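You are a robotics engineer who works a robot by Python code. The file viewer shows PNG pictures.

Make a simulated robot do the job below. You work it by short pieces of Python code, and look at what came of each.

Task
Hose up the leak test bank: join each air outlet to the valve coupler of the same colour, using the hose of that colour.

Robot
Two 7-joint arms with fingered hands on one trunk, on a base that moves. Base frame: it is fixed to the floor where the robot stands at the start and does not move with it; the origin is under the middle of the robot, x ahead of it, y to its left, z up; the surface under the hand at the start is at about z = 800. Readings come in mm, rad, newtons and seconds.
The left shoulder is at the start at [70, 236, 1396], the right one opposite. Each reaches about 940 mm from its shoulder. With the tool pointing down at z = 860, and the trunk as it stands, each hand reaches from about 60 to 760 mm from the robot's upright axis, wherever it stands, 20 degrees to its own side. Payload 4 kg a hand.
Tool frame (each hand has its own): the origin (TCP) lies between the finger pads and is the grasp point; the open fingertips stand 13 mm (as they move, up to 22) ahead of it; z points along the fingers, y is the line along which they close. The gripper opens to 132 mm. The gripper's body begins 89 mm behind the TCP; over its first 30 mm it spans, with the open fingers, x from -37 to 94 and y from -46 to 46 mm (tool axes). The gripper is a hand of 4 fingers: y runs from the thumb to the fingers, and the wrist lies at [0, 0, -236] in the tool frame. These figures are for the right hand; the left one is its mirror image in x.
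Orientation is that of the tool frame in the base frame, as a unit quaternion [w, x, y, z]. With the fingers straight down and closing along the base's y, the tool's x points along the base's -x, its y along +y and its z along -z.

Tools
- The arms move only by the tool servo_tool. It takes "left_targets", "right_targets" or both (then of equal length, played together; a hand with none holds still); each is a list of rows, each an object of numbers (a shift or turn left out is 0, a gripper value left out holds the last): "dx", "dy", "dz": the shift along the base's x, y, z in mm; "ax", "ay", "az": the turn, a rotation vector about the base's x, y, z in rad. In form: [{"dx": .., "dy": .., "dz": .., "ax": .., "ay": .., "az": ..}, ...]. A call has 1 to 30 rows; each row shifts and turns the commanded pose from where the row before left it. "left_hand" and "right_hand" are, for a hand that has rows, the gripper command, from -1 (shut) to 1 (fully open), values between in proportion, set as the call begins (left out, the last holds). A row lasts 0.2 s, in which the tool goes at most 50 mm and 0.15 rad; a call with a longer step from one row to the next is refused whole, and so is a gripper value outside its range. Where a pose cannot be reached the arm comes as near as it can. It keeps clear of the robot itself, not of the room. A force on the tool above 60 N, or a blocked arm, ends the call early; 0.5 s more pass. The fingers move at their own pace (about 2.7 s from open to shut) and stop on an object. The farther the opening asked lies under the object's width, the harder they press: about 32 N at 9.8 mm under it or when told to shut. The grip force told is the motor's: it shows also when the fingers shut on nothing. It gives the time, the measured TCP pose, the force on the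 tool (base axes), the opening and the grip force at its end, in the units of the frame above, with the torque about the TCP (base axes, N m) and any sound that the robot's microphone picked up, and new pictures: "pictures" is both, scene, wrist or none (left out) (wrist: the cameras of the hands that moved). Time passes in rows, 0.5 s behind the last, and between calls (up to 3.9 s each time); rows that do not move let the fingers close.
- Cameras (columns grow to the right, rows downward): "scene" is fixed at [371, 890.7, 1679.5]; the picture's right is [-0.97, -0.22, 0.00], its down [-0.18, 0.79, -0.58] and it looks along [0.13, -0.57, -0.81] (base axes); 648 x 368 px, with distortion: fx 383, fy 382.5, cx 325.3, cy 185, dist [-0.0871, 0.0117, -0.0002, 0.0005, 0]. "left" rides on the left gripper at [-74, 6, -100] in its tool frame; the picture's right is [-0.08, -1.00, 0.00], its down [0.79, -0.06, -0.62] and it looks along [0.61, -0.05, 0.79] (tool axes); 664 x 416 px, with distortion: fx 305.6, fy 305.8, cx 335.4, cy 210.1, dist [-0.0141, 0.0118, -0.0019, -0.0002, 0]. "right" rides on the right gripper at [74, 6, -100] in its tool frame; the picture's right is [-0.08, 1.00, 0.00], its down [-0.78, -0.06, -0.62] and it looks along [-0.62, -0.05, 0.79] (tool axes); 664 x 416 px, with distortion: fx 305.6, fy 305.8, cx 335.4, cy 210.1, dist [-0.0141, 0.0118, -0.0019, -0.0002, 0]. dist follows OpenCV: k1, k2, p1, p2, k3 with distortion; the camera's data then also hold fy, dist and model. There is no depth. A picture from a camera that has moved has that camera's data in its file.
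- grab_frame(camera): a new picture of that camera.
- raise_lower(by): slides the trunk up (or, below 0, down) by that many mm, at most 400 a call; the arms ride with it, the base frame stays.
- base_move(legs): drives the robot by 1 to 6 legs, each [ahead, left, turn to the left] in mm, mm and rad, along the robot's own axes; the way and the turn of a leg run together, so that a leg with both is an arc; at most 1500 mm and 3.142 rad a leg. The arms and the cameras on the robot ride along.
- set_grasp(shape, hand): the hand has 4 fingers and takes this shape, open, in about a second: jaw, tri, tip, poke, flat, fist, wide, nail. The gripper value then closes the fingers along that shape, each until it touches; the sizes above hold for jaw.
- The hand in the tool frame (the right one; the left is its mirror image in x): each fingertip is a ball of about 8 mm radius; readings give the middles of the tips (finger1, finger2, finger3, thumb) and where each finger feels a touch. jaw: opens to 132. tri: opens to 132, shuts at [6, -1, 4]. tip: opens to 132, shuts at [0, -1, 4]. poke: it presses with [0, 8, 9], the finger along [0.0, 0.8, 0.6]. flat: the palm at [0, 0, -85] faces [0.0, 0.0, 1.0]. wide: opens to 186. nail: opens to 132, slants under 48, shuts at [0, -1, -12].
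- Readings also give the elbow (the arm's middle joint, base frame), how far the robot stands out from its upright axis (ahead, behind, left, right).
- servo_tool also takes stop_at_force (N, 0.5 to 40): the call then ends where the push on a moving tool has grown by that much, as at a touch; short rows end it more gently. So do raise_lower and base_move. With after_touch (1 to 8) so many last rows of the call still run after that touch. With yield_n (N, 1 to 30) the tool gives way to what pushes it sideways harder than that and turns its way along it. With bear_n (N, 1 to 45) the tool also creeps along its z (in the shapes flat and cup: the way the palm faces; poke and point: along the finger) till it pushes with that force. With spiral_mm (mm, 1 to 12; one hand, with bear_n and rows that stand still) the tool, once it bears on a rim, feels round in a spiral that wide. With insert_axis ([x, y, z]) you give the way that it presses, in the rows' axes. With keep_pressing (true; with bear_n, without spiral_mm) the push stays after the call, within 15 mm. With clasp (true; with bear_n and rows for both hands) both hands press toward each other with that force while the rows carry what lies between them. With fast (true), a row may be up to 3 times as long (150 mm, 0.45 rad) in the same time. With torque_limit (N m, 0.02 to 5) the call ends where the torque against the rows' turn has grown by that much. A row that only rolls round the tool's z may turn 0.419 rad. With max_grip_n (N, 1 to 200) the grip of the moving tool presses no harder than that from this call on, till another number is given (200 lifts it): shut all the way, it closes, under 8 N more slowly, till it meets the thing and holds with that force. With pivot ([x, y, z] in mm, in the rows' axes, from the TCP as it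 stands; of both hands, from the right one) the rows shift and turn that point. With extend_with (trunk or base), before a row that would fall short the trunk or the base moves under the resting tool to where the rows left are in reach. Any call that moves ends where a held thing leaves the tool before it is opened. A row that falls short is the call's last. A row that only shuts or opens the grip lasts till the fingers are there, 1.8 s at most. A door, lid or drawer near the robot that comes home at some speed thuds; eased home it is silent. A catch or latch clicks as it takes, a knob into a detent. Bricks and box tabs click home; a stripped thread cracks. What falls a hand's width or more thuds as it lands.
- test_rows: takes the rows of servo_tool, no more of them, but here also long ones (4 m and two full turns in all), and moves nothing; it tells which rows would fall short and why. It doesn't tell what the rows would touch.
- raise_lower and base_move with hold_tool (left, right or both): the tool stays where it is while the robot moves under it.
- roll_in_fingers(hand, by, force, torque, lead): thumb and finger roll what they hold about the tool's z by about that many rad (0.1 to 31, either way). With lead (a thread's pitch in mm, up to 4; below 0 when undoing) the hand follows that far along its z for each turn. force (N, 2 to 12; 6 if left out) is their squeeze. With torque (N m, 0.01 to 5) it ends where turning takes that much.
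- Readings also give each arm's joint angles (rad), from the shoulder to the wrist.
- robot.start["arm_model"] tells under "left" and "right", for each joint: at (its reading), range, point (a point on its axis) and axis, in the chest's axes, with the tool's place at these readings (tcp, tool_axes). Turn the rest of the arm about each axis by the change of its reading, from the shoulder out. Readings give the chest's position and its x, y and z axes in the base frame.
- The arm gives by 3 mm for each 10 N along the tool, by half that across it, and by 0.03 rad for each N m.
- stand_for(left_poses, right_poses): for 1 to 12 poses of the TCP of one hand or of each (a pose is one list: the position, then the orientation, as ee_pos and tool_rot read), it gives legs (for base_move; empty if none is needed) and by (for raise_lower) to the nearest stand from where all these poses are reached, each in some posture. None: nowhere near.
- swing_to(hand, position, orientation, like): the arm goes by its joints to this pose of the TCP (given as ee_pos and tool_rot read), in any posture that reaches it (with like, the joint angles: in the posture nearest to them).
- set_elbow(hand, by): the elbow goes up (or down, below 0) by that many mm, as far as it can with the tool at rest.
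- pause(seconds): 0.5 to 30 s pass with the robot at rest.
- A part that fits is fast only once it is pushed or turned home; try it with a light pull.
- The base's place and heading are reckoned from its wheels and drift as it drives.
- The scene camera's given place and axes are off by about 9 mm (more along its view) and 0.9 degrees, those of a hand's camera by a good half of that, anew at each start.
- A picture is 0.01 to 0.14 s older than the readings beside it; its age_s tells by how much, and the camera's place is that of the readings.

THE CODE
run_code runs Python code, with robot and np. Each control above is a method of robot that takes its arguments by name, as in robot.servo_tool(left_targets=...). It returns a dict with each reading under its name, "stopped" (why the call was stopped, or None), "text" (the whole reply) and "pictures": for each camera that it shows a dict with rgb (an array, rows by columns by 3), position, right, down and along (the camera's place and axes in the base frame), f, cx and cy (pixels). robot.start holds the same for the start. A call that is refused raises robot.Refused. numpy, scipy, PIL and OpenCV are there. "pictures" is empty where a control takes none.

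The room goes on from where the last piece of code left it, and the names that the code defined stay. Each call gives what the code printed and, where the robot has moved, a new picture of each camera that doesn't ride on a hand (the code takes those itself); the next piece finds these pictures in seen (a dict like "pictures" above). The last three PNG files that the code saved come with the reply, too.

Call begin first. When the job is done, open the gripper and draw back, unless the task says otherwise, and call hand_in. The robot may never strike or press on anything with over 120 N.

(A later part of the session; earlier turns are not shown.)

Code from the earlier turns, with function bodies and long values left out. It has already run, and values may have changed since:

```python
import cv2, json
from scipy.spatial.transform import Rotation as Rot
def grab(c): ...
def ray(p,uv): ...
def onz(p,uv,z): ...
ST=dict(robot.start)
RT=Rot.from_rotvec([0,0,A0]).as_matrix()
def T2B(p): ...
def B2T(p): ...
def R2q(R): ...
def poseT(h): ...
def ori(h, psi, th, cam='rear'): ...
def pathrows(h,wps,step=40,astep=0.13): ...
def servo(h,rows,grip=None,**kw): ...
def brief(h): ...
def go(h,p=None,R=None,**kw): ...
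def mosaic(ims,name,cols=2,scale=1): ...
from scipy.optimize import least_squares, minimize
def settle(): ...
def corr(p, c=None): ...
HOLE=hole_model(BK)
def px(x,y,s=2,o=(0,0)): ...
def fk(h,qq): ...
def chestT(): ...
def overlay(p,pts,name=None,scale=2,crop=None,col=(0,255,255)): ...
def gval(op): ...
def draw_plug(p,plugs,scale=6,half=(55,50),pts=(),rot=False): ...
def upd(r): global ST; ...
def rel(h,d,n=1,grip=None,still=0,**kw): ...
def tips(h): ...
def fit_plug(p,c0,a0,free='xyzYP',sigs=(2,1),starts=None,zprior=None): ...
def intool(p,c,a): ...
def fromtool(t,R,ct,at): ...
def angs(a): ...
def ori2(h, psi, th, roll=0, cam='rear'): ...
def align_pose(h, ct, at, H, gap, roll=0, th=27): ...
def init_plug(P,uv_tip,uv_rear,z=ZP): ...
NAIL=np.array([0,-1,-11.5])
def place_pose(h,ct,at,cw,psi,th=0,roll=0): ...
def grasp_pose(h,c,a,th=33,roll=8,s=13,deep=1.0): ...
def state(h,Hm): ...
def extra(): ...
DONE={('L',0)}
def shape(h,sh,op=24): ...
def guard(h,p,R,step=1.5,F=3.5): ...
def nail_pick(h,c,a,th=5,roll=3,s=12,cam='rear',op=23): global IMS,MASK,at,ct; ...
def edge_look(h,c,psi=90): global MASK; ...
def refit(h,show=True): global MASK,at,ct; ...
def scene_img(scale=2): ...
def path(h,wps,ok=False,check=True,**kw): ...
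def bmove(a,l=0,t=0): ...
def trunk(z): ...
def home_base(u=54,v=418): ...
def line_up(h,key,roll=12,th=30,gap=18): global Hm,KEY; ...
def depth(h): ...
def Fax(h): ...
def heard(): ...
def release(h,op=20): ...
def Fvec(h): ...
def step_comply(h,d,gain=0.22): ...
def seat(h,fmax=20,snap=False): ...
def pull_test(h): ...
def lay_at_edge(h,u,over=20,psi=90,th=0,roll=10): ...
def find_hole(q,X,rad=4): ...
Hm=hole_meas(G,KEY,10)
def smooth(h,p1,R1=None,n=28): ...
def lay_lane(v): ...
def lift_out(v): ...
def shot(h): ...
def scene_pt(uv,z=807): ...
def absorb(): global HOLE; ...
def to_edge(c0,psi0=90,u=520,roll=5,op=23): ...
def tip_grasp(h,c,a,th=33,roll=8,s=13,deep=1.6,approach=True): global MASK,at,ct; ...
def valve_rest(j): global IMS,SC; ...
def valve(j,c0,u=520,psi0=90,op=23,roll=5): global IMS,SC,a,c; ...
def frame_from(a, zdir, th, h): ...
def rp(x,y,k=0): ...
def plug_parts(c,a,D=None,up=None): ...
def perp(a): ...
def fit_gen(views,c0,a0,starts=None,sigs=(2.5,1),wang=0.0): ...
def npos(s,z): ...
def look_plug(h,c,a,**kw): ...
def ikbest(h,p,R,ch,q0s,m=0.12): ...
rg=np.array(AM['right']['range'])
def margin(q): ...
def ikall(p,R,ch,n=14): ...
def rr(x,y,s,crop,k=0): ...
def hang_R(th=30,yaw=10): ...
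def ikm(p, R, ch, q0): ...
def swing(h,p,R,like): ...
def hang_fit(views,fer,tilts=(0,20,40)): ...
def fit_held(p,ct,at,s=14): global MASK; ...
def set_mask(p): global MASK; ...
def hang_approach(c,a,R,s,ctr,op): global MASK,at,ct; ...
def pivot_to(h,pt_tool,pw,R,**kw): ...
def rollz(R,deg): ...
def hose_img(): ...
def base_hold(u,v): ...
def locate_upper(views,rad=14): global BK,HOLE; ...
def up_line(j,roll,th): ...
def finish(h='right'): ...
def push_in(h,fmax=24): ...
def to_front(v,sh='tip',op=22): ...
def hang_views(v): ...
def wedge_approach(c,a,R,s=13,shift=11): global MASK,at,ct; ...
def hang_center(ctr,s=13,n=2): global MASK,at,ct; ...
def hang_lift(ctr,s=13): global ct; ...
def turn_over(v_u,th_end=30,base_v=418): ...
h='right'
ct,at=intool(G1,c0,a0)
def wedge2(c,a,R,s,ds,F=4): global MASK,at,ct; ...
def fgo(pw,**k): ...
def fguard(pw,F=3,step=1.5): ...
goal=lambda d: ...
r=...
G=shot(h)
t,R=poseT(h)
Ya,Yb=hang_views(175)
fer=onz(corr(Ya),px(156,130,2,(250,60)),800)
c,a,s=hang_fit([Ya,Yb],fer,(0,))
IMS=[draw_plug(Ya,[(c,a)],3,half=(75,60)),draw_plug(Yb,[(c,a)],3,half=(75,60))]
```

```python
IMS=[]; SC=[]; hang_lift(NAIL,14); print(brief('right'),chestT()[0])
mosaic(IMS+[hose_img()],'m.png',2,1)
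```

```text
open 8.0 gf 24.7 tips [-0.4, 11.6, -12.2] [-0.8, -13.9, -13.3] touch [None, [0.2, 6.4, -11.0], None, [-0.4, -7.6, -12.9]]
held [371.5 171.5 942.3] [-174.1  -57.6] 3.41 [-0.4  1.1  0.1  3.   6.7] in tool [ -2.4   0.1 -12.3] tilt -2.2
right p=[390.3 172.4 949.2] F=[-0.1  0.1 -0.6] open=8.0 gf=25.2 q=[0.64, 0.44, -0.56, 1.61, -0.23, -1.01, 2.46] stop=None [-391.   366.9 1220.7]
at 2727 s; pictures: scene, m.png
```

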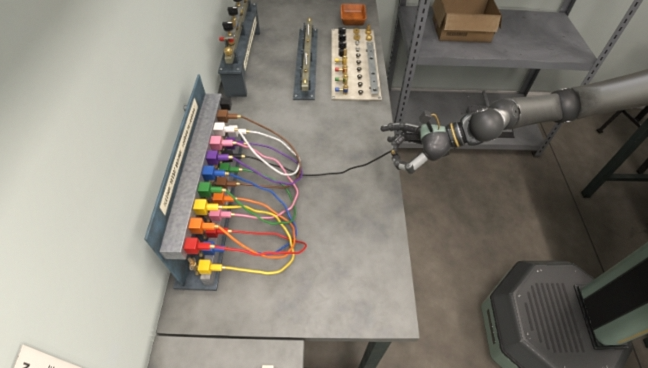

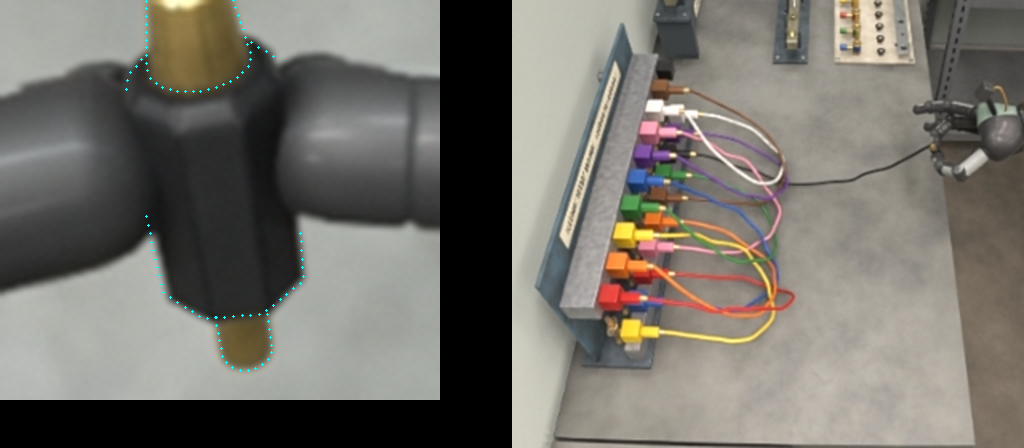

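```python
IMS=[]; SC=[]; turn_over(HOLE['U',0][1],6,270); refit(h)
t,R=poseT(h); go(h,(670,20,1030),ori2(h,0,2,33),quiet=True); print(brief(h),B2T(ST['right_elbow']),B2T(ST['left_ee_pos']))
G=shot(h)
mosaic(IMS+[overlay(G,[HOLE['U',0]],None,1.2)],'m.png',2,1)
```

```text
right p=[ 610.1  110.4 1028.3] F=[-1.6 -0.1 -0.8] open=7.8 gf=24.4 q=[1.33, 0.74, -1.19, 1.47, -0.83, -0.68, 0.27] stop=None err=4.1 0.006
None [-159.1  343.6 1215.9] right p=[ 605.5   51.9 1029.9] F=[ 0.6 -0.6 -1.1] open=7.6 gf=25.4 q=[1.39, 0.15, 0.5, 0.47, -1.44, -1.8, -0.44] stop=None
right p=[ 818.9  -17.4 1030.5] F=[0.  0.  0.4] open=7.6 gf=24.7 q=[1.43, 0.2, 0.35, 0.38, -1.48, -1.65, -0.36] stop=None [ 457.   -45.2 1196.9]
held [ 830.4  -22.  1047. ] [-1.  18.8] 3.07 [ 0.  -2.3 -0.2 -1.1  0.8] in tool [ -2.3  -2.2 -12.2] tilt -3.0
Traceback (most recent call last):
  File "code175", line 2, in <module>
    t,R=poseT(h); go(h,(670,20,1030),ori2(h,0,2,33),quiet=True); print(brief(h),B2T(ST['right_elbow']),B2T(ST['left_ee_pos']))
                  ~~^^^^^^^^^^^^^^^^^^^^^^^^^^^^^^^^^^^^^^^^^^^
  File "code4", line 46, in go
    def go(h,p=None,R=None,**kw): return path(h,[(p,R)],**kw)
                                         ~~~~^^^^^^^^^^^^^^^^
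  File "code46", line 9, in path
    if not m or float(m.group(1))>3 or float(m.group(2))>0.03: raise Stop(t.split('\n')[0])
                                                               ^^^^^^^^^^^^^^^^^^^^^^^^^^^^
Stop: right hand would fall short: row 1, 2 (row 1: joint 6 at its end (1 is at the shoulder); short by 48.0 mm and 0.157 rad; another posture of the arm reaches the last pose; with extend_with the robot looks for a place from which the rows are in reach)
at 2748 s; pictures: scene
```

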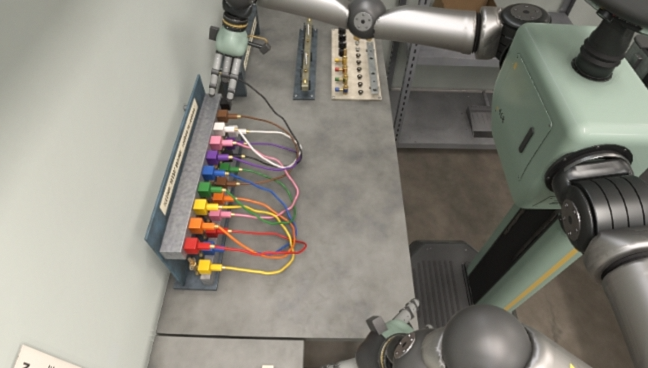

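```python
print(chestT()[0], heard())
r=upd(robot.base_move(legs=[[-220,0,0]],stop_at_force=8)); print(r['stopped'],chestT()[0],brief(h))
for q0 in ([1.8,0.9,-2.0,1.5,-1.0,0.5,0.8],):
    for p in ([560,20,1040],[590,-10,1040],[520,40,1040]):
        q,e=ikm(p,ori2(h,0,8,20),chestT(),q0); print(p,q.round(2),round(e,1),margin(q))
G=shot(h); mosaic([overlay(G,[],None,1.2),hose_img()],'m.png',2,1)
```

```text
[  52.9  271.  1216.1] []
None [-170.1  268.7 1215.1] right p=[ 597.8  -17.5 1029.3] F=[-0.8  0.7  0.1] open=7.6 gf=25.4 q=[1.43, 0.2, 0.35, 0.38, -1.48, -1.65, -0.36] stop=None
[560, 20, 1040] [ 2.   0.4 -2.2  0.8 -1.1  0.8  0.6] 0.0 0.33650487088528
[590, -10, 1040] [ 1.9  0.3 -2.5  0.5 -0.9  1.2  0.7] 0.1 0.03211395425892505
[520, 40, 1040] [ 2.   0.6 -2.1  1.1 -1.1  0.7  0.7] 0.0 0.34451489214770015
at 2754 s; pictures: scene, m.png
```

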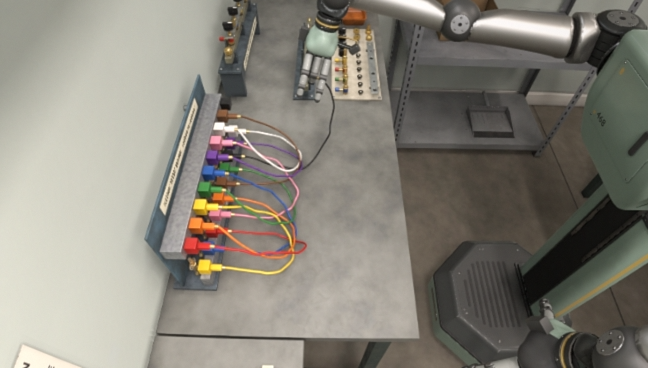

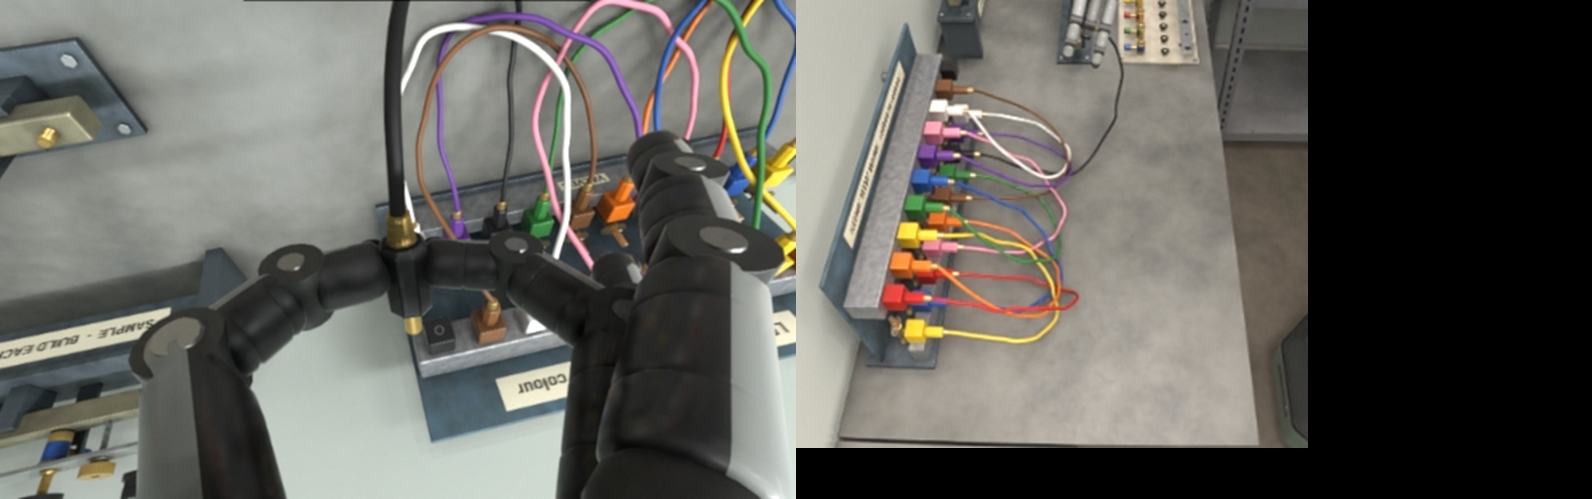

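```python
cp,cR=chestT(); q0=np.array(ST['right_joint angles']); p1=np.array([530,30,1050.]); R1=ori2(h,0,10,18); q1,e=ikm(p1,R1,chestT(),[2.0,0.6,-2.1,1.1,-1.1,0.7,0.7]); print(q0,q1,e)
t0,R0=poseT(h)
def W(q):
    a,B,J=fk('right',q); return cp+cR@a,cR@B,J
for s in np.linspace(0,1,7):
    p,R,J=W(q0+(q1-q0)*s); print(round(s,2),p.round(0),R[:,2].round(2))
QS=[q0]
for s in np.linspace(0,1,9)[1:]:
    ql=q0+(q1-q0)*s; pt=t0+(p1-t0)*s
    def f(q):
        p,R,_=W(q); return np.r_[(p-pt)*0.5,20*Rot.from_matrix(R@R1.T).as_rotvec(),60*(q[2]-ql[2]),8*(q-ql),10*(q-QS[-1])*(s<1)]
    q=least_squares(f,np.clip(ql,rg[:,0]+.11,rg[:,1]-.11),bounds=(rg[:,0]+.1,rg[:,1]-.1)).x; QS.append(q); p,R,_=W(q)
    pm,Rm,_=W((q+QS[-2])/2)
    print(q.round(2).tolist(),p.round(0),R[:,2].round(2).tolist(),R[:,1].round(2).tolist(),'mid',pm.round(0))
```

```text
[ 1.4  0.2  0.3  0.4 -1.5 -1.7 -0.4] [ 2.   0.5 -2.1  1.1 -1.1  0.6  0.7] 0.014744445718999617
0.0 [ 593.  -20. 1032.] [ 0.3  0.2 -0.9]
0.17 [ 641.  -17. 1126.] [ 0.5  0.1 -0.8]
0.33 [ 668.   13. 1201.] [ 0.7  0.1 -0.7]
0.5 [ 672.   57. 1231.] [ 0.7  0.2 -0.7]
0.67 [ 653.   89. 1203.] [ 0.7  0.3 -0.7]
0.83 [ 608.   81. 1131.] [ 0.5  0.3 -0.8]
1.0 [ 530.   30. 1050.] [ 0.2  0.3 -0.9]
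[1.57, 0.24, 0.06, 0.13, -1.37, -1.42, -0.37] [ 589.  -12. 1033.] [0.21, 0.16, -0.96] [0.05, 0.98, 0.18] mid [ 592.  -10. 1034.]
[1.61, 0.15, -0.21, 0.13, -1.37, -1.42, -0.27] [ 590.   -7. 1033.] [0.19, -0.09, -0.98] [0.07, 0.99, -0.07] mid [ 589.   -8. 1031.]
[1.63, 0.06, -0.49, 0.13, -1.37, -1.43, -0.13] [ 589.   -1. 1033.] [0.19, -0.35, -0.92] [0.12, 0.94, -0.33] mid [ 589.   -3. 1031.]
[1.35, 0.73, -0.88, 1.21, -1.37, -0.16, 0.28] [ 569.    6. 1038.] [0.49, 0.38, -0.79] [-0.15, 0.92, 0.36] mid [ 650.  -33. 1064.]
[1.55, 0.73, -1.18, 1.17, -1.37, 0.02, 0.42] [ 556.   12. 1042.] [0.39, 0.37, -0.84] [-0.08, 0.92, 0.37] mid [ 563.   13. 1040.]
[1.73, 0.66, -1.48, 1.1, -1.37, 0.18, 0.5] [ 547.   18. 1045.] [0.3, 0.32, -0.9] [-0.03, 0.94, 0.33] mid [ 551.   19. 1042.]
[1.89, 0.58, -1.78, 1.06, -1.32, 0.38, 0.57] [ 538.   24. 1047.] [0.23, 0.28, -0.93] [-0.01, 0.96, 0.28] mid [ 542.   25. 1044.]
[2.03, 0.53, -2.1, 1.1, -1.13, 0.63, 0.71] [ 530.   30. 1050.] [0.17, 0.3, -0.94] [-0.0, 0.95, 0.31] mid [ 536.   30. 1049.]
at 2754 s; pictures: none, as the robot has not moved
```

```python
ok=True
for qa,qb in [(q0,QS[4]),(QS[4],QS[8])]:
    Ps=np.array([W(qa+(qb-qa)*s)[0] for s in np.linspace(0,1,9)]); print(Ps.round(0).tolist()); ok&=Ps[:,0].max()<700 and Ps[:,2].min()>1000
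if ok:
    for q in (QS[4],QS[8]):
        p,R,_=W(q)
        r=upd(robot.swing_to(hand=h,position=[float(x) for x in T2B(p)],orientation=[float(x) for x in R2q(RT@R)],like=[float(x) for x in q])); print(brief(h),B2T(ST['right_elbow']),heard())
        if r['stopped']: break
IMS=[]; refit(h); mosaic(IMS+[hose_img()],'m.png',2,1)
```

```text
[[593.0, -20.0, 1032.0], [613.0, -52.0, 1058.0], [629.0, -74.0, 1084.0], [640.0, -83.0, 1106.0], [644.0, -80.0, 1120.0], [641.0, -66.0, 1122.0], [629.0, -44.0, 1108.0], [606.0, -19.0, 1080.0], [569.0, 6.0, 1038.0]]
[[569.0, 6.0, 1038.0], [566.0, 36.0, 1037.0], [561.0, 58.0, 1035.0], [555.0, 72.0, 1033.0], [549.0, 78.0, 1031.0], [544.0, 77.0, 1031.0], [539.0, 68.0, 1034.0], [534.0, 52.0, 1040.0], [530.0, 30.0, 1050.0]]
right p=[ 569.2    6.3 1038. ] F=[1.7 0.2 0.3] open=7.5 gf=24.7 q=[1.36, 0.76, -0.92, 1.24, -1.34, -0.14, 0.3] stop=None [ 160.5 -189.6 1181.5] []
right p=[ 529.1   29.7 1050.3] F=[-0.5  0.9 -0.5] open=7.3 gf=24.6 q=[2.01, 0.56, -2.04, 1.11, -1.18, 0.6, 0.68] stop=None [ 184.6 -126.6 1332.8] []
held [ 541.5   24.8 1066.9] [-3.2 16.3] 2.78 [-1.2  2.   1.1  0.   3.4] in tool [ -2.4  -0.2 -13.9] tilt -6.4
at 2762 s; pictures: scene, m.png
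```

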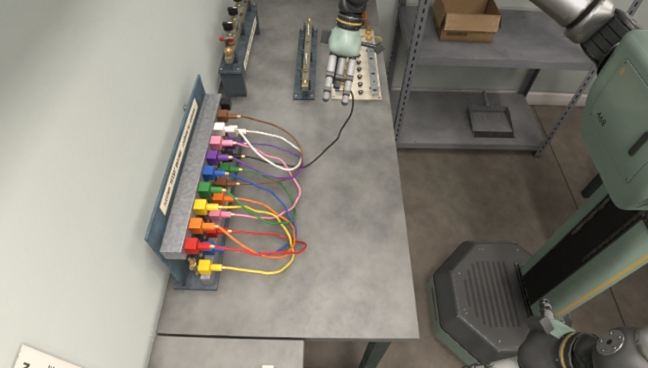

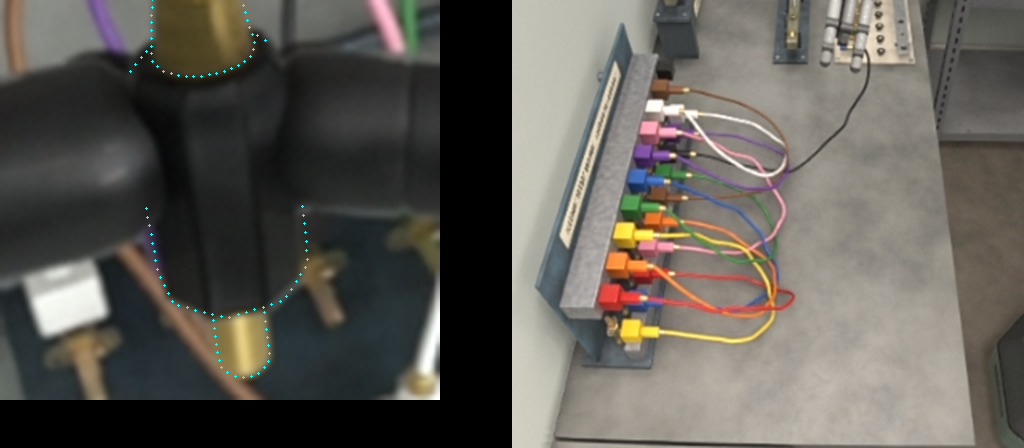

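```python
Sg=grab('scene'); mosaic([overlay(dict(Sg),[],None,4,(150,0,330,160)) if False else cv2.resize(Sg['rgb'][0:160,150:330],None,fx=4,fy=4,interpolation=cv2.INTER_CUBIC), overlay(shot(h),[],None,1.5)],'m.png',2,1)
```

```text
at 2763 s; pictures: scene, m.png
```

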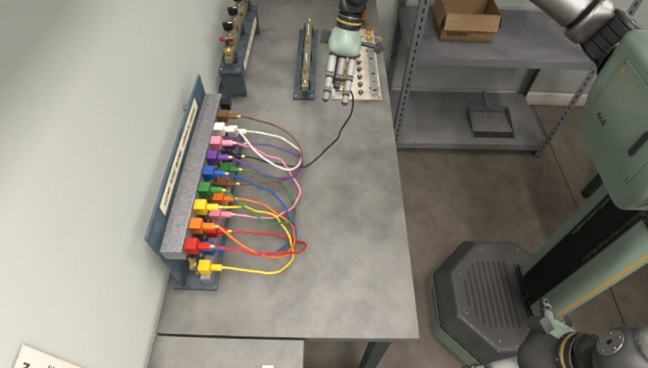

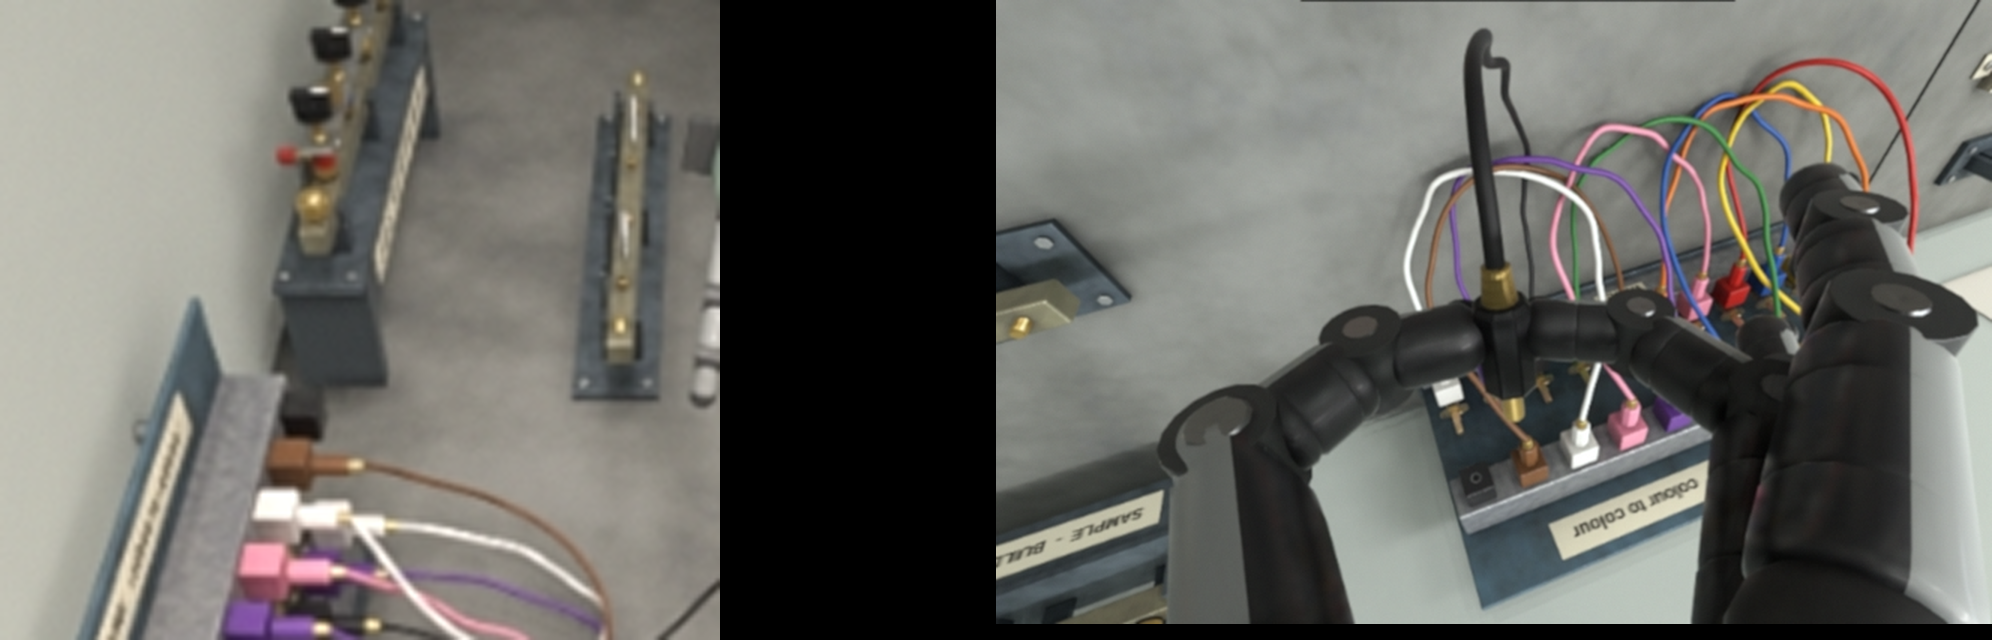

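```python
Gh=shot(h); q=corr(Gh); Sq=dict(Sg)
o1,v1=ray(q,((1483-996)/1.5,605/1.5)); 
o2,v2=ray(Sq,(150+197/4,298/4)); o2=B2T(o2)-[11,15,0]; v2=B2T(v2)
A=np.zeros((3,3));b=np.zeros(3)
for o,v in ((o1,v1),(o2,v2)): M=np.eye(3)-np.outer(v,v); A+=M; b+=M@o
print('board corner',np.linalg.solve(A,b))
def sray(uv):
    o,v=ray(Sq,(150+uv[0]/4,uv[1]/4)); return B2T(o)-[11,15,0],B2T(v)
o,v=sray((385,383)); base=o+v*(800-o[2])/v[2]; print('stand foot',base)
o,v=sray((283,383)); base2=o+v*(800-o[2])/v[2]; print('stand foot rear',base2)
um=(base[0]+base2[0])/2
o,v=sray((365,290)); print('stand top',o+v*(base[1]-o[1])/v[1])
for uv in [(315,195),(305,157),(312,100)]:
    o,v=sray(uv); print(uv,o+v*(um-o[0])/v[0])
o,v=sray((255,150)); print('wall foot?',o+v*(800-o[2])/v[2])
for th in (5,-7):
    R=ori2(h,0,th,35); p=HOLE['U',0]-[15.5,0,0]-R@NAIL
    print(th,[(p+R@np.array(x)).round(0) for x in [(-40,-85,-70),(-40,-46,-138),(-40,46,-89),(-40,46,-138),(-70,0,-150),(-50,0,-236),(0,-50,-236)]])
```

```text
board corner [ 875.   -16.9 1054.1]
stand foot [ 824.8 -235.   800. ]
stand foot rear [ 913.8 -235.4  800. ]
stand top [ 825.2 -235.   898.5]
(315, 195) [ 869.3 -303.1  941.9]
(305, 157) [ 869.3 -299.1  980.1]
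(312, 100) [ 869.3 -352.2  998.3]
wall foot? [1007.1 -589.4  800. ]
5 [array([837., -93., 972.]), array([ 831., -100., 1049.]), array([ 835.,    3., 1062.]), array([ 831.,  -25., 1102.]), array([ 860.,  -71., 1088.]), array([ 833., -119., 1156.]), array([ 783., -158., 1124.])]
-7 [array([849., -88., 965.]), array([ 857.,  -95., 1042.]), array([ 851.,    8., 1055.]), array([ 857.,  -20., 1095.]), array([ 889.,  -62., 1075.]), array([ 879., -113., 1147.]), array([ 830., -157., 1124.])]
at 2763 s; pictures: scene
```

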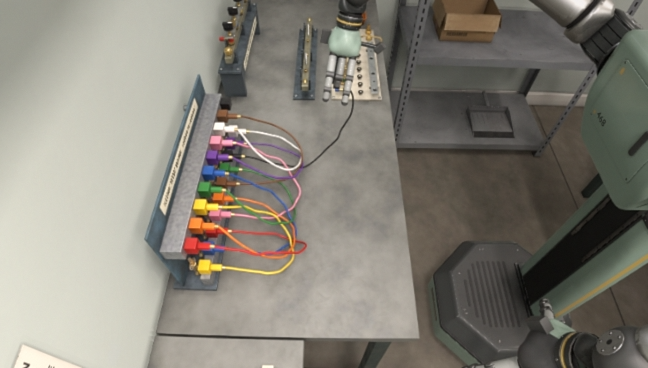

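```python
cp,cR=chestT(); print(cp, ST.get('stands_out'), [ (k,ST[k]) for k in ST if 'stand' in k or 'ahead' in k]); print(B2T(ST['left_ee_pos']),B2T(ST['left_elbow']))
for th in (5,-7):
    R=ori2(h,0,th,35); p=HOLE['U',0]-[10,0,0]-R@NAIL
    for ch in ([54,270,1216],[54,200,1216],[54,220,1130],[80,200,1130],[54,160,1130]):
        q,e=ikm(p,R,(np.array(ch,float),cR),[1.75,0.48,-2.06,0.82,-0.94,0.9,0.68]); print(th,ch,q.round(2).tolist(),round(e,1))
```

```text
[-169.6  269.5 1216.2] None [('stands out', [737.0, 288.0, 653.0, 474.0])]
[ 253.5  654.  1043.7] [ -65.1  845.9 1265.8]
5 [54, 270, 1216] [1.7, 0.34, -2.37, 0.47, -0.65, 1.25, 0.77] 0.1
5 [54, 200, 1216] [1.7, 0.28, -2.2, 0.53, -0.84, 1.09, 0.7] 0.0
5 [54, 220, 1130] [1.86, 0.29, -2.33, 0.55, -0.81, 1.24, 0.78] 0.1
5 [80, 200, 1130] [1.88, 0.4, -2.09, 0.77, -1.02, 0.99, 0.68] 0.0
5 [54, 160, 1130] [1.85, 0.23, -2.21, 0.58, -0.89, 1.12, 0.79] 0.0
-7 [54, 270, 1216] [1.56, 0.25, -2.57, 0.17, 0.01, 1.6, 1.35] 15.7
-7 [54, 200, 1216] [1.56, 0.16, -2.55, 0.18, -0.0, 1.56, 1.43] 8.6
-7 [54, 220, 1130] [1.68, 0.19, -2.56, 0.18, 0.0, 1.68, 1.48] 8.7
-7 [80, 200, 1130] [1.85, 0.23, -2.56, 0.53, -0.36, 1.52, 1.18] 0.1
-7 [54, 160, 1130] [1.68, 0.11, -2.54, 0.19, 0.0, 1.64, 1.55] 4.9
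at 2763 s; pictures: none, as the robot has not moved
```

```python
go(h,(440,30,940),ori2(h,-30,0,14),quiet=True,step=15); print(brief(h))
refit(h,False)
p,R=place_pose(h,ct,at,(455,0,807.3),-45,-5,12)
go(h,p+[0,0,20],R,quiet=True,step=15); print(brief(h))
r=guard(h,p+[0,0,3],R,F=3.5); t,R=poseT(h); c,a=fromtool(t,R,ct,at); print('laid at',c,angs(a),c-14*a,str(ST['stopped'])[:20],tips(h))
if (c-14*a)[2]<815:
    servo(h,[{}]*5,gval(26)); rel(h,(0,0,45),3)
P=shot(h); mosaic([overlay(P,[c],None,1.5)],'m.png',1,1)
```

```text
right p=[441.2  30.5 938.6] F=[ 1.4  0.5 -0.4] open=7.3 gf=24.9 q=[1.86, 0.77, -1.93, 1.56, -1.17, 0.27, 1.35] stop=None
held [451.7  20.  952.9] [-29.9   7.1] 3.42 [-0.2 -0.4 -1.3 -0.6  0.7] in tool [ -1.3  -0.5 -13.2] tilt -7.1
right p=[446.1  15.6 815.1] F=[-0.7  0.7 -1. ] open=7.3 gf=24.9 q=[1.58, 0.72, -1.93, 1.38, -1.03, 0.17, 1.5] stop=None
laid at [455.3  -2.7 812. ] [-45.    2.2] [445.4   7.2 811.5] stopped in row 13 (r tips [0.1, 10.9, -10.7] [-0.7, -13.9, -13.5] touch [None, [0.1, 5.8, -12.1], None, [-0.2, -8.2, -12.9]]
at 2776 s; pictures: scene, m.png
```

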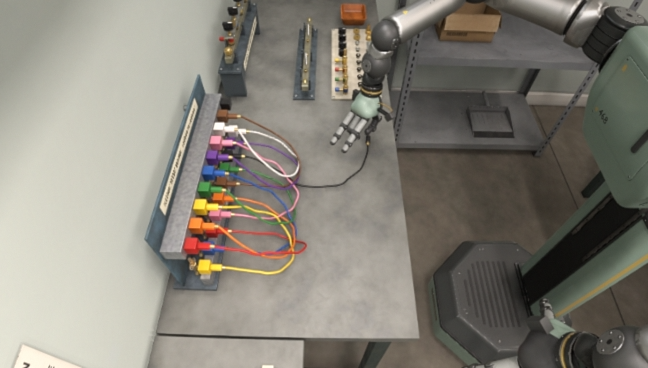

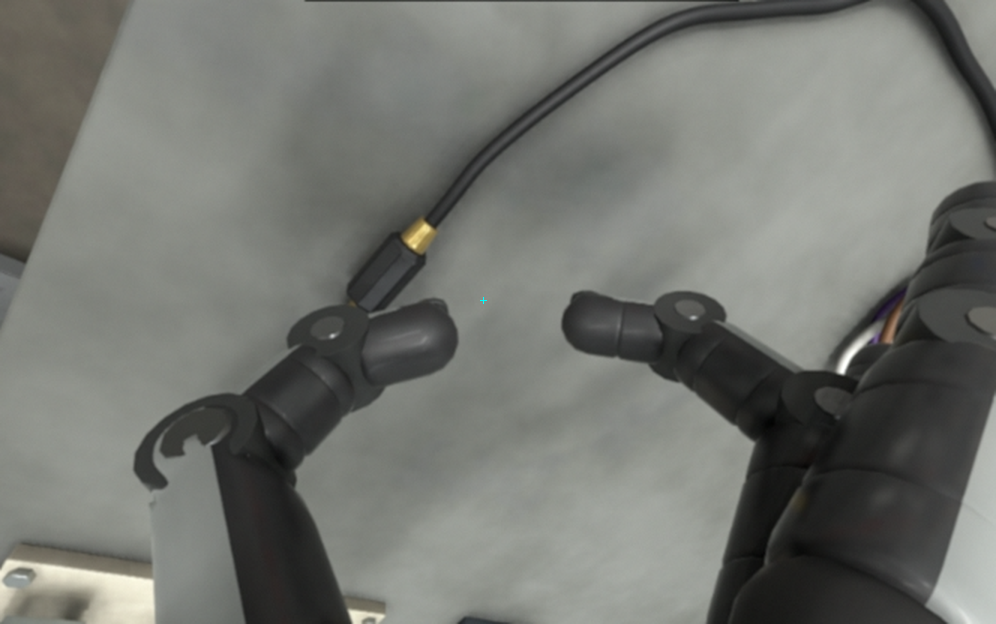

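```python
c,a=init_plug(P,(343/1.5,320/1.5),(430/1.5,223/1.5)); c,a,s=fit_plug(P,c,a,'xyY',(2.5,1),[[dx,dy,0,0,0] for dx,dy in [(0,0),(4,0),(-4,0),(0,5),(0,-5)]]); print(c,angs(a),s)
nail_pick(h,c,a,th=9,s=14); print(brief(h),at.round(2).tolist())
mosaic(IMS,'m.png',3,1)
```

```text
[422.9 -25.5 806.7] [-95.8   0. ] 2.6328093785568125
plug [421.7 -27.1 806.7] [-95.   0.] 3.15
pinch at [422.8 -12.1 809.5] tips [0.2, 18.9, -10.5] [0.0, -20.7, -12.5] touch [None, None, None, [5.8, -20.1, -4.0]]
open 8.5 gf 15.0 tips [-1.3, 11.3, -11.4] [0.5, -15.9, -12.9] touch [None, [-0.5, 5.8, -11.7], None, [0.3, -8.3, -13.0]]
held [422.1 -26.1 823.9] [-95.   2.] 2.77 [ 0.2  0.3 -0.1 -0.1  2.1]
right p=[425.2 -14.1 813.2] F=[-0.7 -0.1 -0.1] open=8.5 gf=14.9 q=[1.65, 0.56, -2.06, 1.4, -1.24, 0.0, 2.52] stop=None [-0.99, 0.01, 0.12]
at 2790 s; pictures: scene, m.png
```

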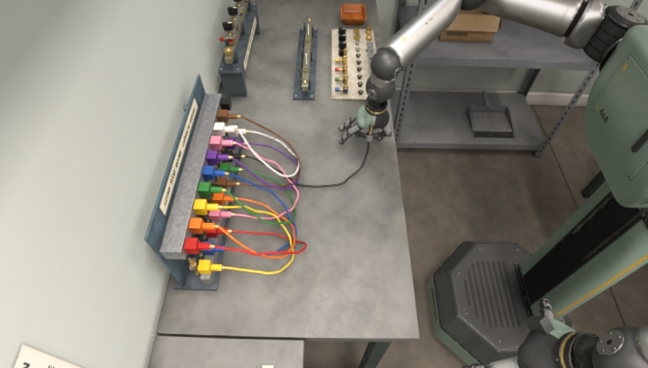

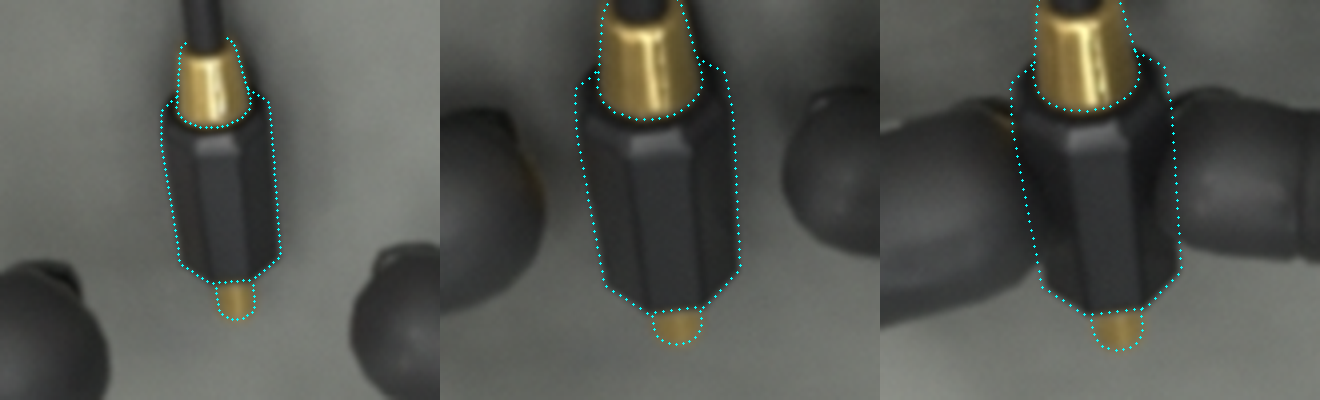

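```python
t,R=poseT(h)
path(h,[(t+[0,3,22],ori2(h,-92,8,12)),(np.array([435,20,900.]),ori2(h,-55,8,18)),(np.array([435,55,950.]),ori2(h,-10,8,26))],step=12,astep=0.08,stop_at_force=6,quiet=True)
servo(h,[{}]*3,-1,max_grip_n=25); print(brief(h))
home_base(-50,250); t,R=poseT(h); go(h,(t[0]-5,45,1015),ori2(h,0,7,33),quiet=True,step=15); print(brief(h))
home_base(58,225); print(chestT()[0],brief(h),B2T(ST['right_elbow']))
IMS=[]; refit(h); G=shot(h)
mosaic(IMS+[overlay(G,[HOLE['U',0]],None,1.2)],'m.png',2,1)
```

```text
right p=[433.9  54.2 950.2] F=[-0.6  0.9 -0.9] open=7.8 gf=25.0 q=[1.91, 0.9, -2.05, 1.72, -0.86, 0.29, 1.11] stop=None
right p=[ 547.1   42.7 1016.5] F=[-0.   0.3  0. ] open=7.7 gf=24.9 q=[1.99, 0.91, -2.0, 1.64, -0.92, 0.56, 0.94] stop=None
[  59.5  222.1 1217.3] right p=[ 658.6   16.1 1015.6] F=[-0.2 -0.5 -0.5] open=7.7 gf=25.1 q=[1.99, 0.92, -2.0, 1.64, -0.92, 0.56, 0.94] stop=None [ 343.8 -272.9 1299. ]
held [ 672.1    8.4 1025.1] [-2.6  5.7] 2.95 [ 0.4 -0.3  1.1  0.6  5.9] in tool [ -2.   -1.7 -10.9] tilt 0.9
at 2804 s; pictures: scene, m.png
```

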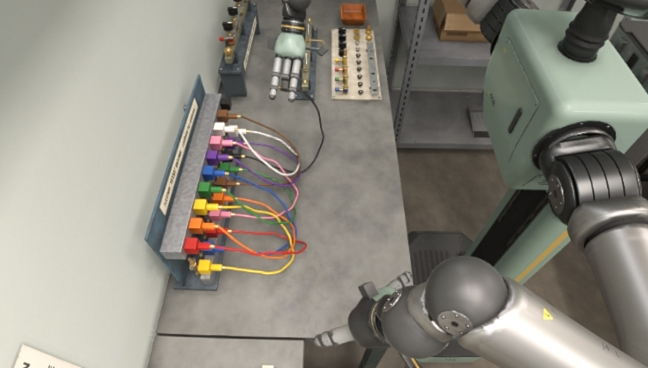

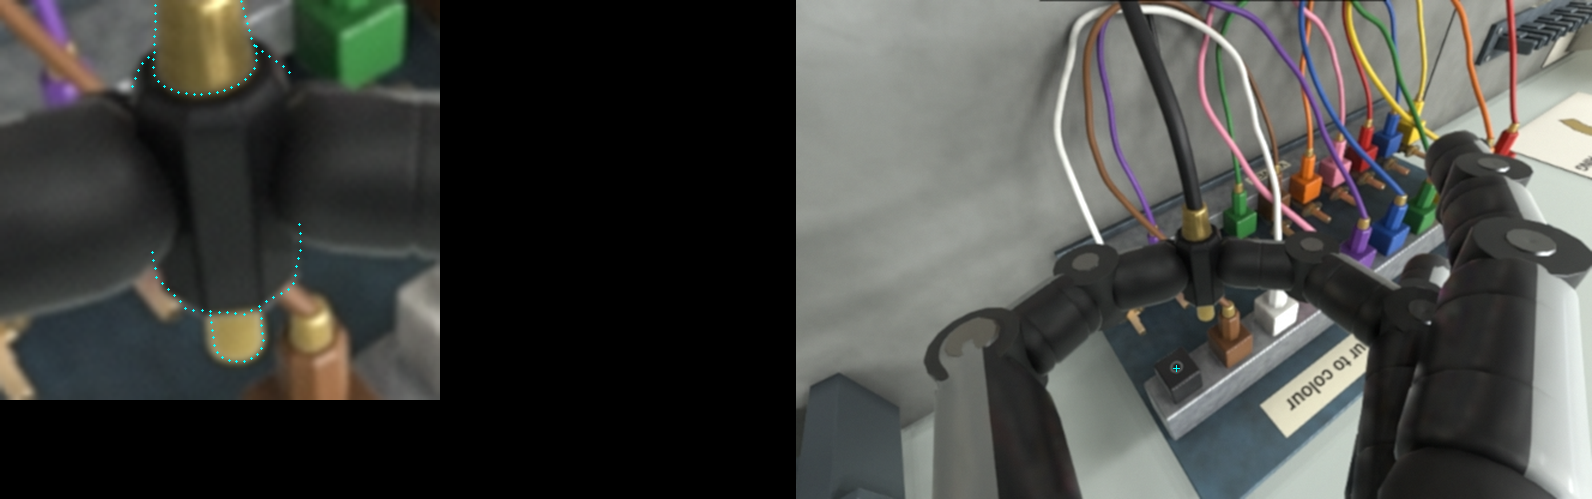

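```python
refit(h,False); qn=ST['right_joint angles']; cp,cR=chestT()
p,R=align_pose(h,ct,at,HOLE['U',0],-18,roll=35,th=2)
for ch in (cp,cp+[20,0,0],cp+[20,-20,0],cp+[20,-20,-60]):
    q,e=ikm(p,R,(ch,cR),[1.75,0.48,-2.06,0.82,-0.94,0.9,0.68]); print(ch,q.round(2).tolist(),round(e,1))
rows,_,_=pathrows(h,[(p,R)],step=50,astep=0.15); print(robot.test_rows(right_targets=rows)['text'][:300])
```

```text
held [ 672.4    8.4 1024.9] [-2.6  5.7] 2.8 [ 0.3 -0.1  0.  -0.   0.1] in tool [ -2.2  -1.8 -10.6] tilt 0.8
[  59.2  222.3 1217.3] [1.7, 0.26, -2.39, 0.48, -0.63, 1.28, 0.88] 0.1
[  79.2  222.3 1217.3] [1.73, 0.33, -2.23, 0.58, -0.91, 1.13, 0.65] 0.0
[  79.2  202.3 1217.3] [1.72, 0.31, -2.18, 0.6, -0.94, 1.09, 0.66] 0.0
[  79.2  202.3 1157.3] [1.84, 0.31, -2.24, 0.64, -0.94, 1.16, 0.71] 0.0
every row is in reach
right fingertips at the last pose, as now bent (base frame): [[751.0, 251.0, 1004.0], [785.0, 194.0, 977.0], [795.0, 263.0, 1008.0], [789.0, 172.0, 965.0]]
at 2805 s; pictures: scene
```

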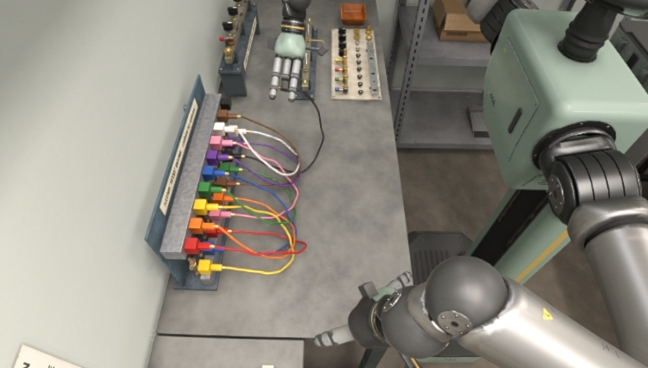

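```python
r=upd(robot.base_move(legs=[[20,0,0]],stop_at_force=6)); print(r['stopped'],chestT()[0],heard())
IMS=[]; up_line(0,35,2); print(brief(h))
mosaic(IMS+[overlay(shot(h),[Hm],None,2,(200,100,480,380))],'m.png',2,1)
```

```text
None [  80.3  222.4 1217.7] []
bank shift [-1.4  0.7 -0.5 -0.2] n 2 rms 0.5
held [728.3  10.5 993.8] [-0.9  0.6] 2.79 [-0.1 -0.7 -0.9 -0.   0.3] in tool [ -1.4  -2.4 -10.1] tilt 0.5
held [762.9  11.8 974.6] [-0.9 -1.1] 2.97 [-0.3  1.5 -0.2 -0.7 -0.4] in tool [ -1.2  -1.  -10.2] tilt 0.9
held [784.4  12.9 968.9] [-0.7 -0.2] 3.03 [-0.1  0.7 -0.2  0.1 -0.3] in tool [ -1.   -0.3 -10.1] tilt 1.2
hole [816.3  12.  968.7] model [816.3  11.6 968.6] tool tilt 35.1
right p=[770.6  19.1 960.9] F=[ 0.4 -0.3  0.5] open=7.7 gf=24.7 q=[1.8, 0.55, -2.1, 1.0, -0.88, 0.89, 0.74] stop=None
at 2814 s; pictures: scene, m.png
```

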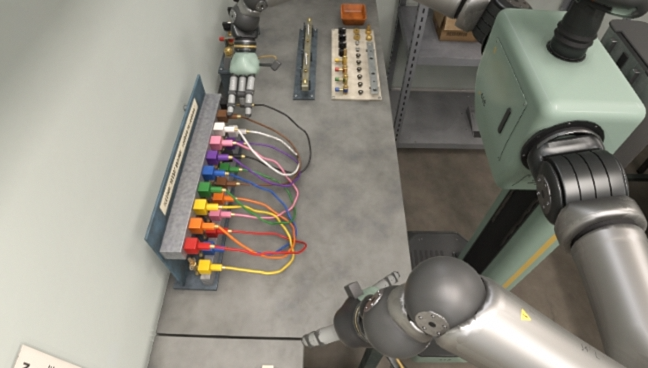

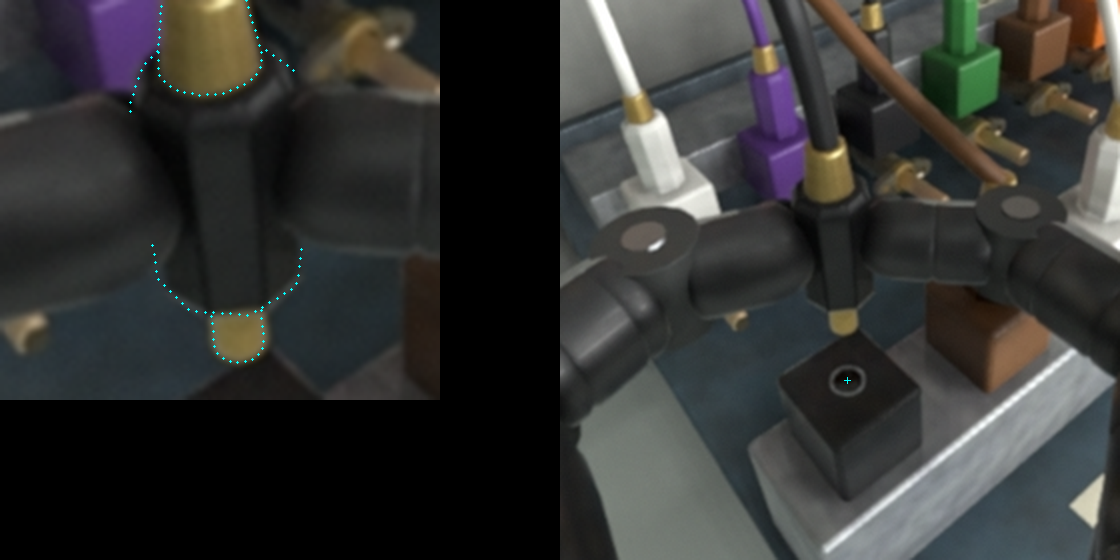

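```python
im=finish(); print(brief('right'),len(DONE))
mosaic([im,hose_img()],'m.png',2,1)
```

```text
depth -4.2 side [0.2 0. ] F=[ 0.2  0.4 -0.6] open 7.7 gf 25.4 stop=None []
spiral depth 8.6 side [-0.6  3.2] F=[-3.9 -0.4 -0.1] open 7.7 gf 24.9 stop=st ['the right tool went since the first touch: [7.8, 2.9, 1.4]']
push 8.8:8,-1,0 9.2:11,-1,-1 8.4:12,-1,0 9.9:14,-1,0 13.4:10,-1,1SNAP 13.6:12,-1,-0 13.9:16,-1,-0 13.4:18,-0,-0
pull -8.3 N, moved -1.9 depth 11.5
[None, [0.4, 6.2, -11.8], None, [-0.6, -8.7, -13.0]]
released 24.6 tips [0.2, 19.8, -11.0] [0.0, -22.2, -13.1] touch None None
right p=[ 786.8  -12.2 1009.4] F=[ 0.6 -0.4  0.5] open=24.6 gf=0.0 q=[1.87, 0.52, -2.18, 0.86, -0.94, 1.03, 0.69] stop=None 20
at 2843 s; pictures: scene, m.png
```

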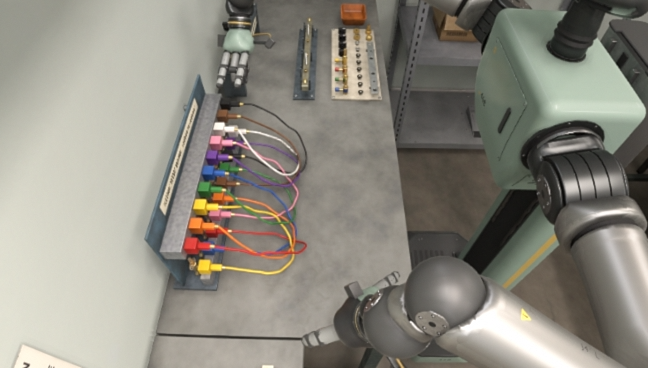

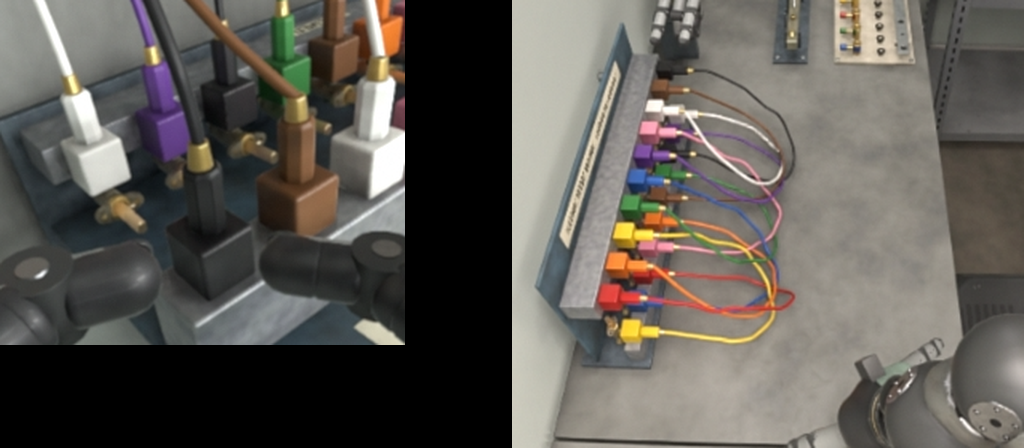

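```python
t,R=poseT(h); go(h,t+[-40,10,50],R,quiet=True,step=15); go(h,(735,60,1075),ori(h,0,8),quiet=True); 
upd(robot.set_grasp(shape='jaw',hand=h)); servo(h,[{}]*6,1,max_grip_n=200)
V=[]; go(h,(750,75,1070),ori(h,0,5),quiet=True); settle(); V.append(shot(h))
home_base(60,380); go(h,(750,230,1070),ori(h,0,5),quiet=True); settle(); V.append(shot(h))
home_base(60,470); go(h,(750,385,1070),ori(h,0,5),quiet=True); settle(); V.append(shot(h))
for i,G in enumerate(V): mosaic([overlay(G,[],None,3.5,(130,0,560,260))],f'v{i}.png',1,1)
```

```text
at 2859 s; pictures: scene, v0.png, v1.png, v2.png
```

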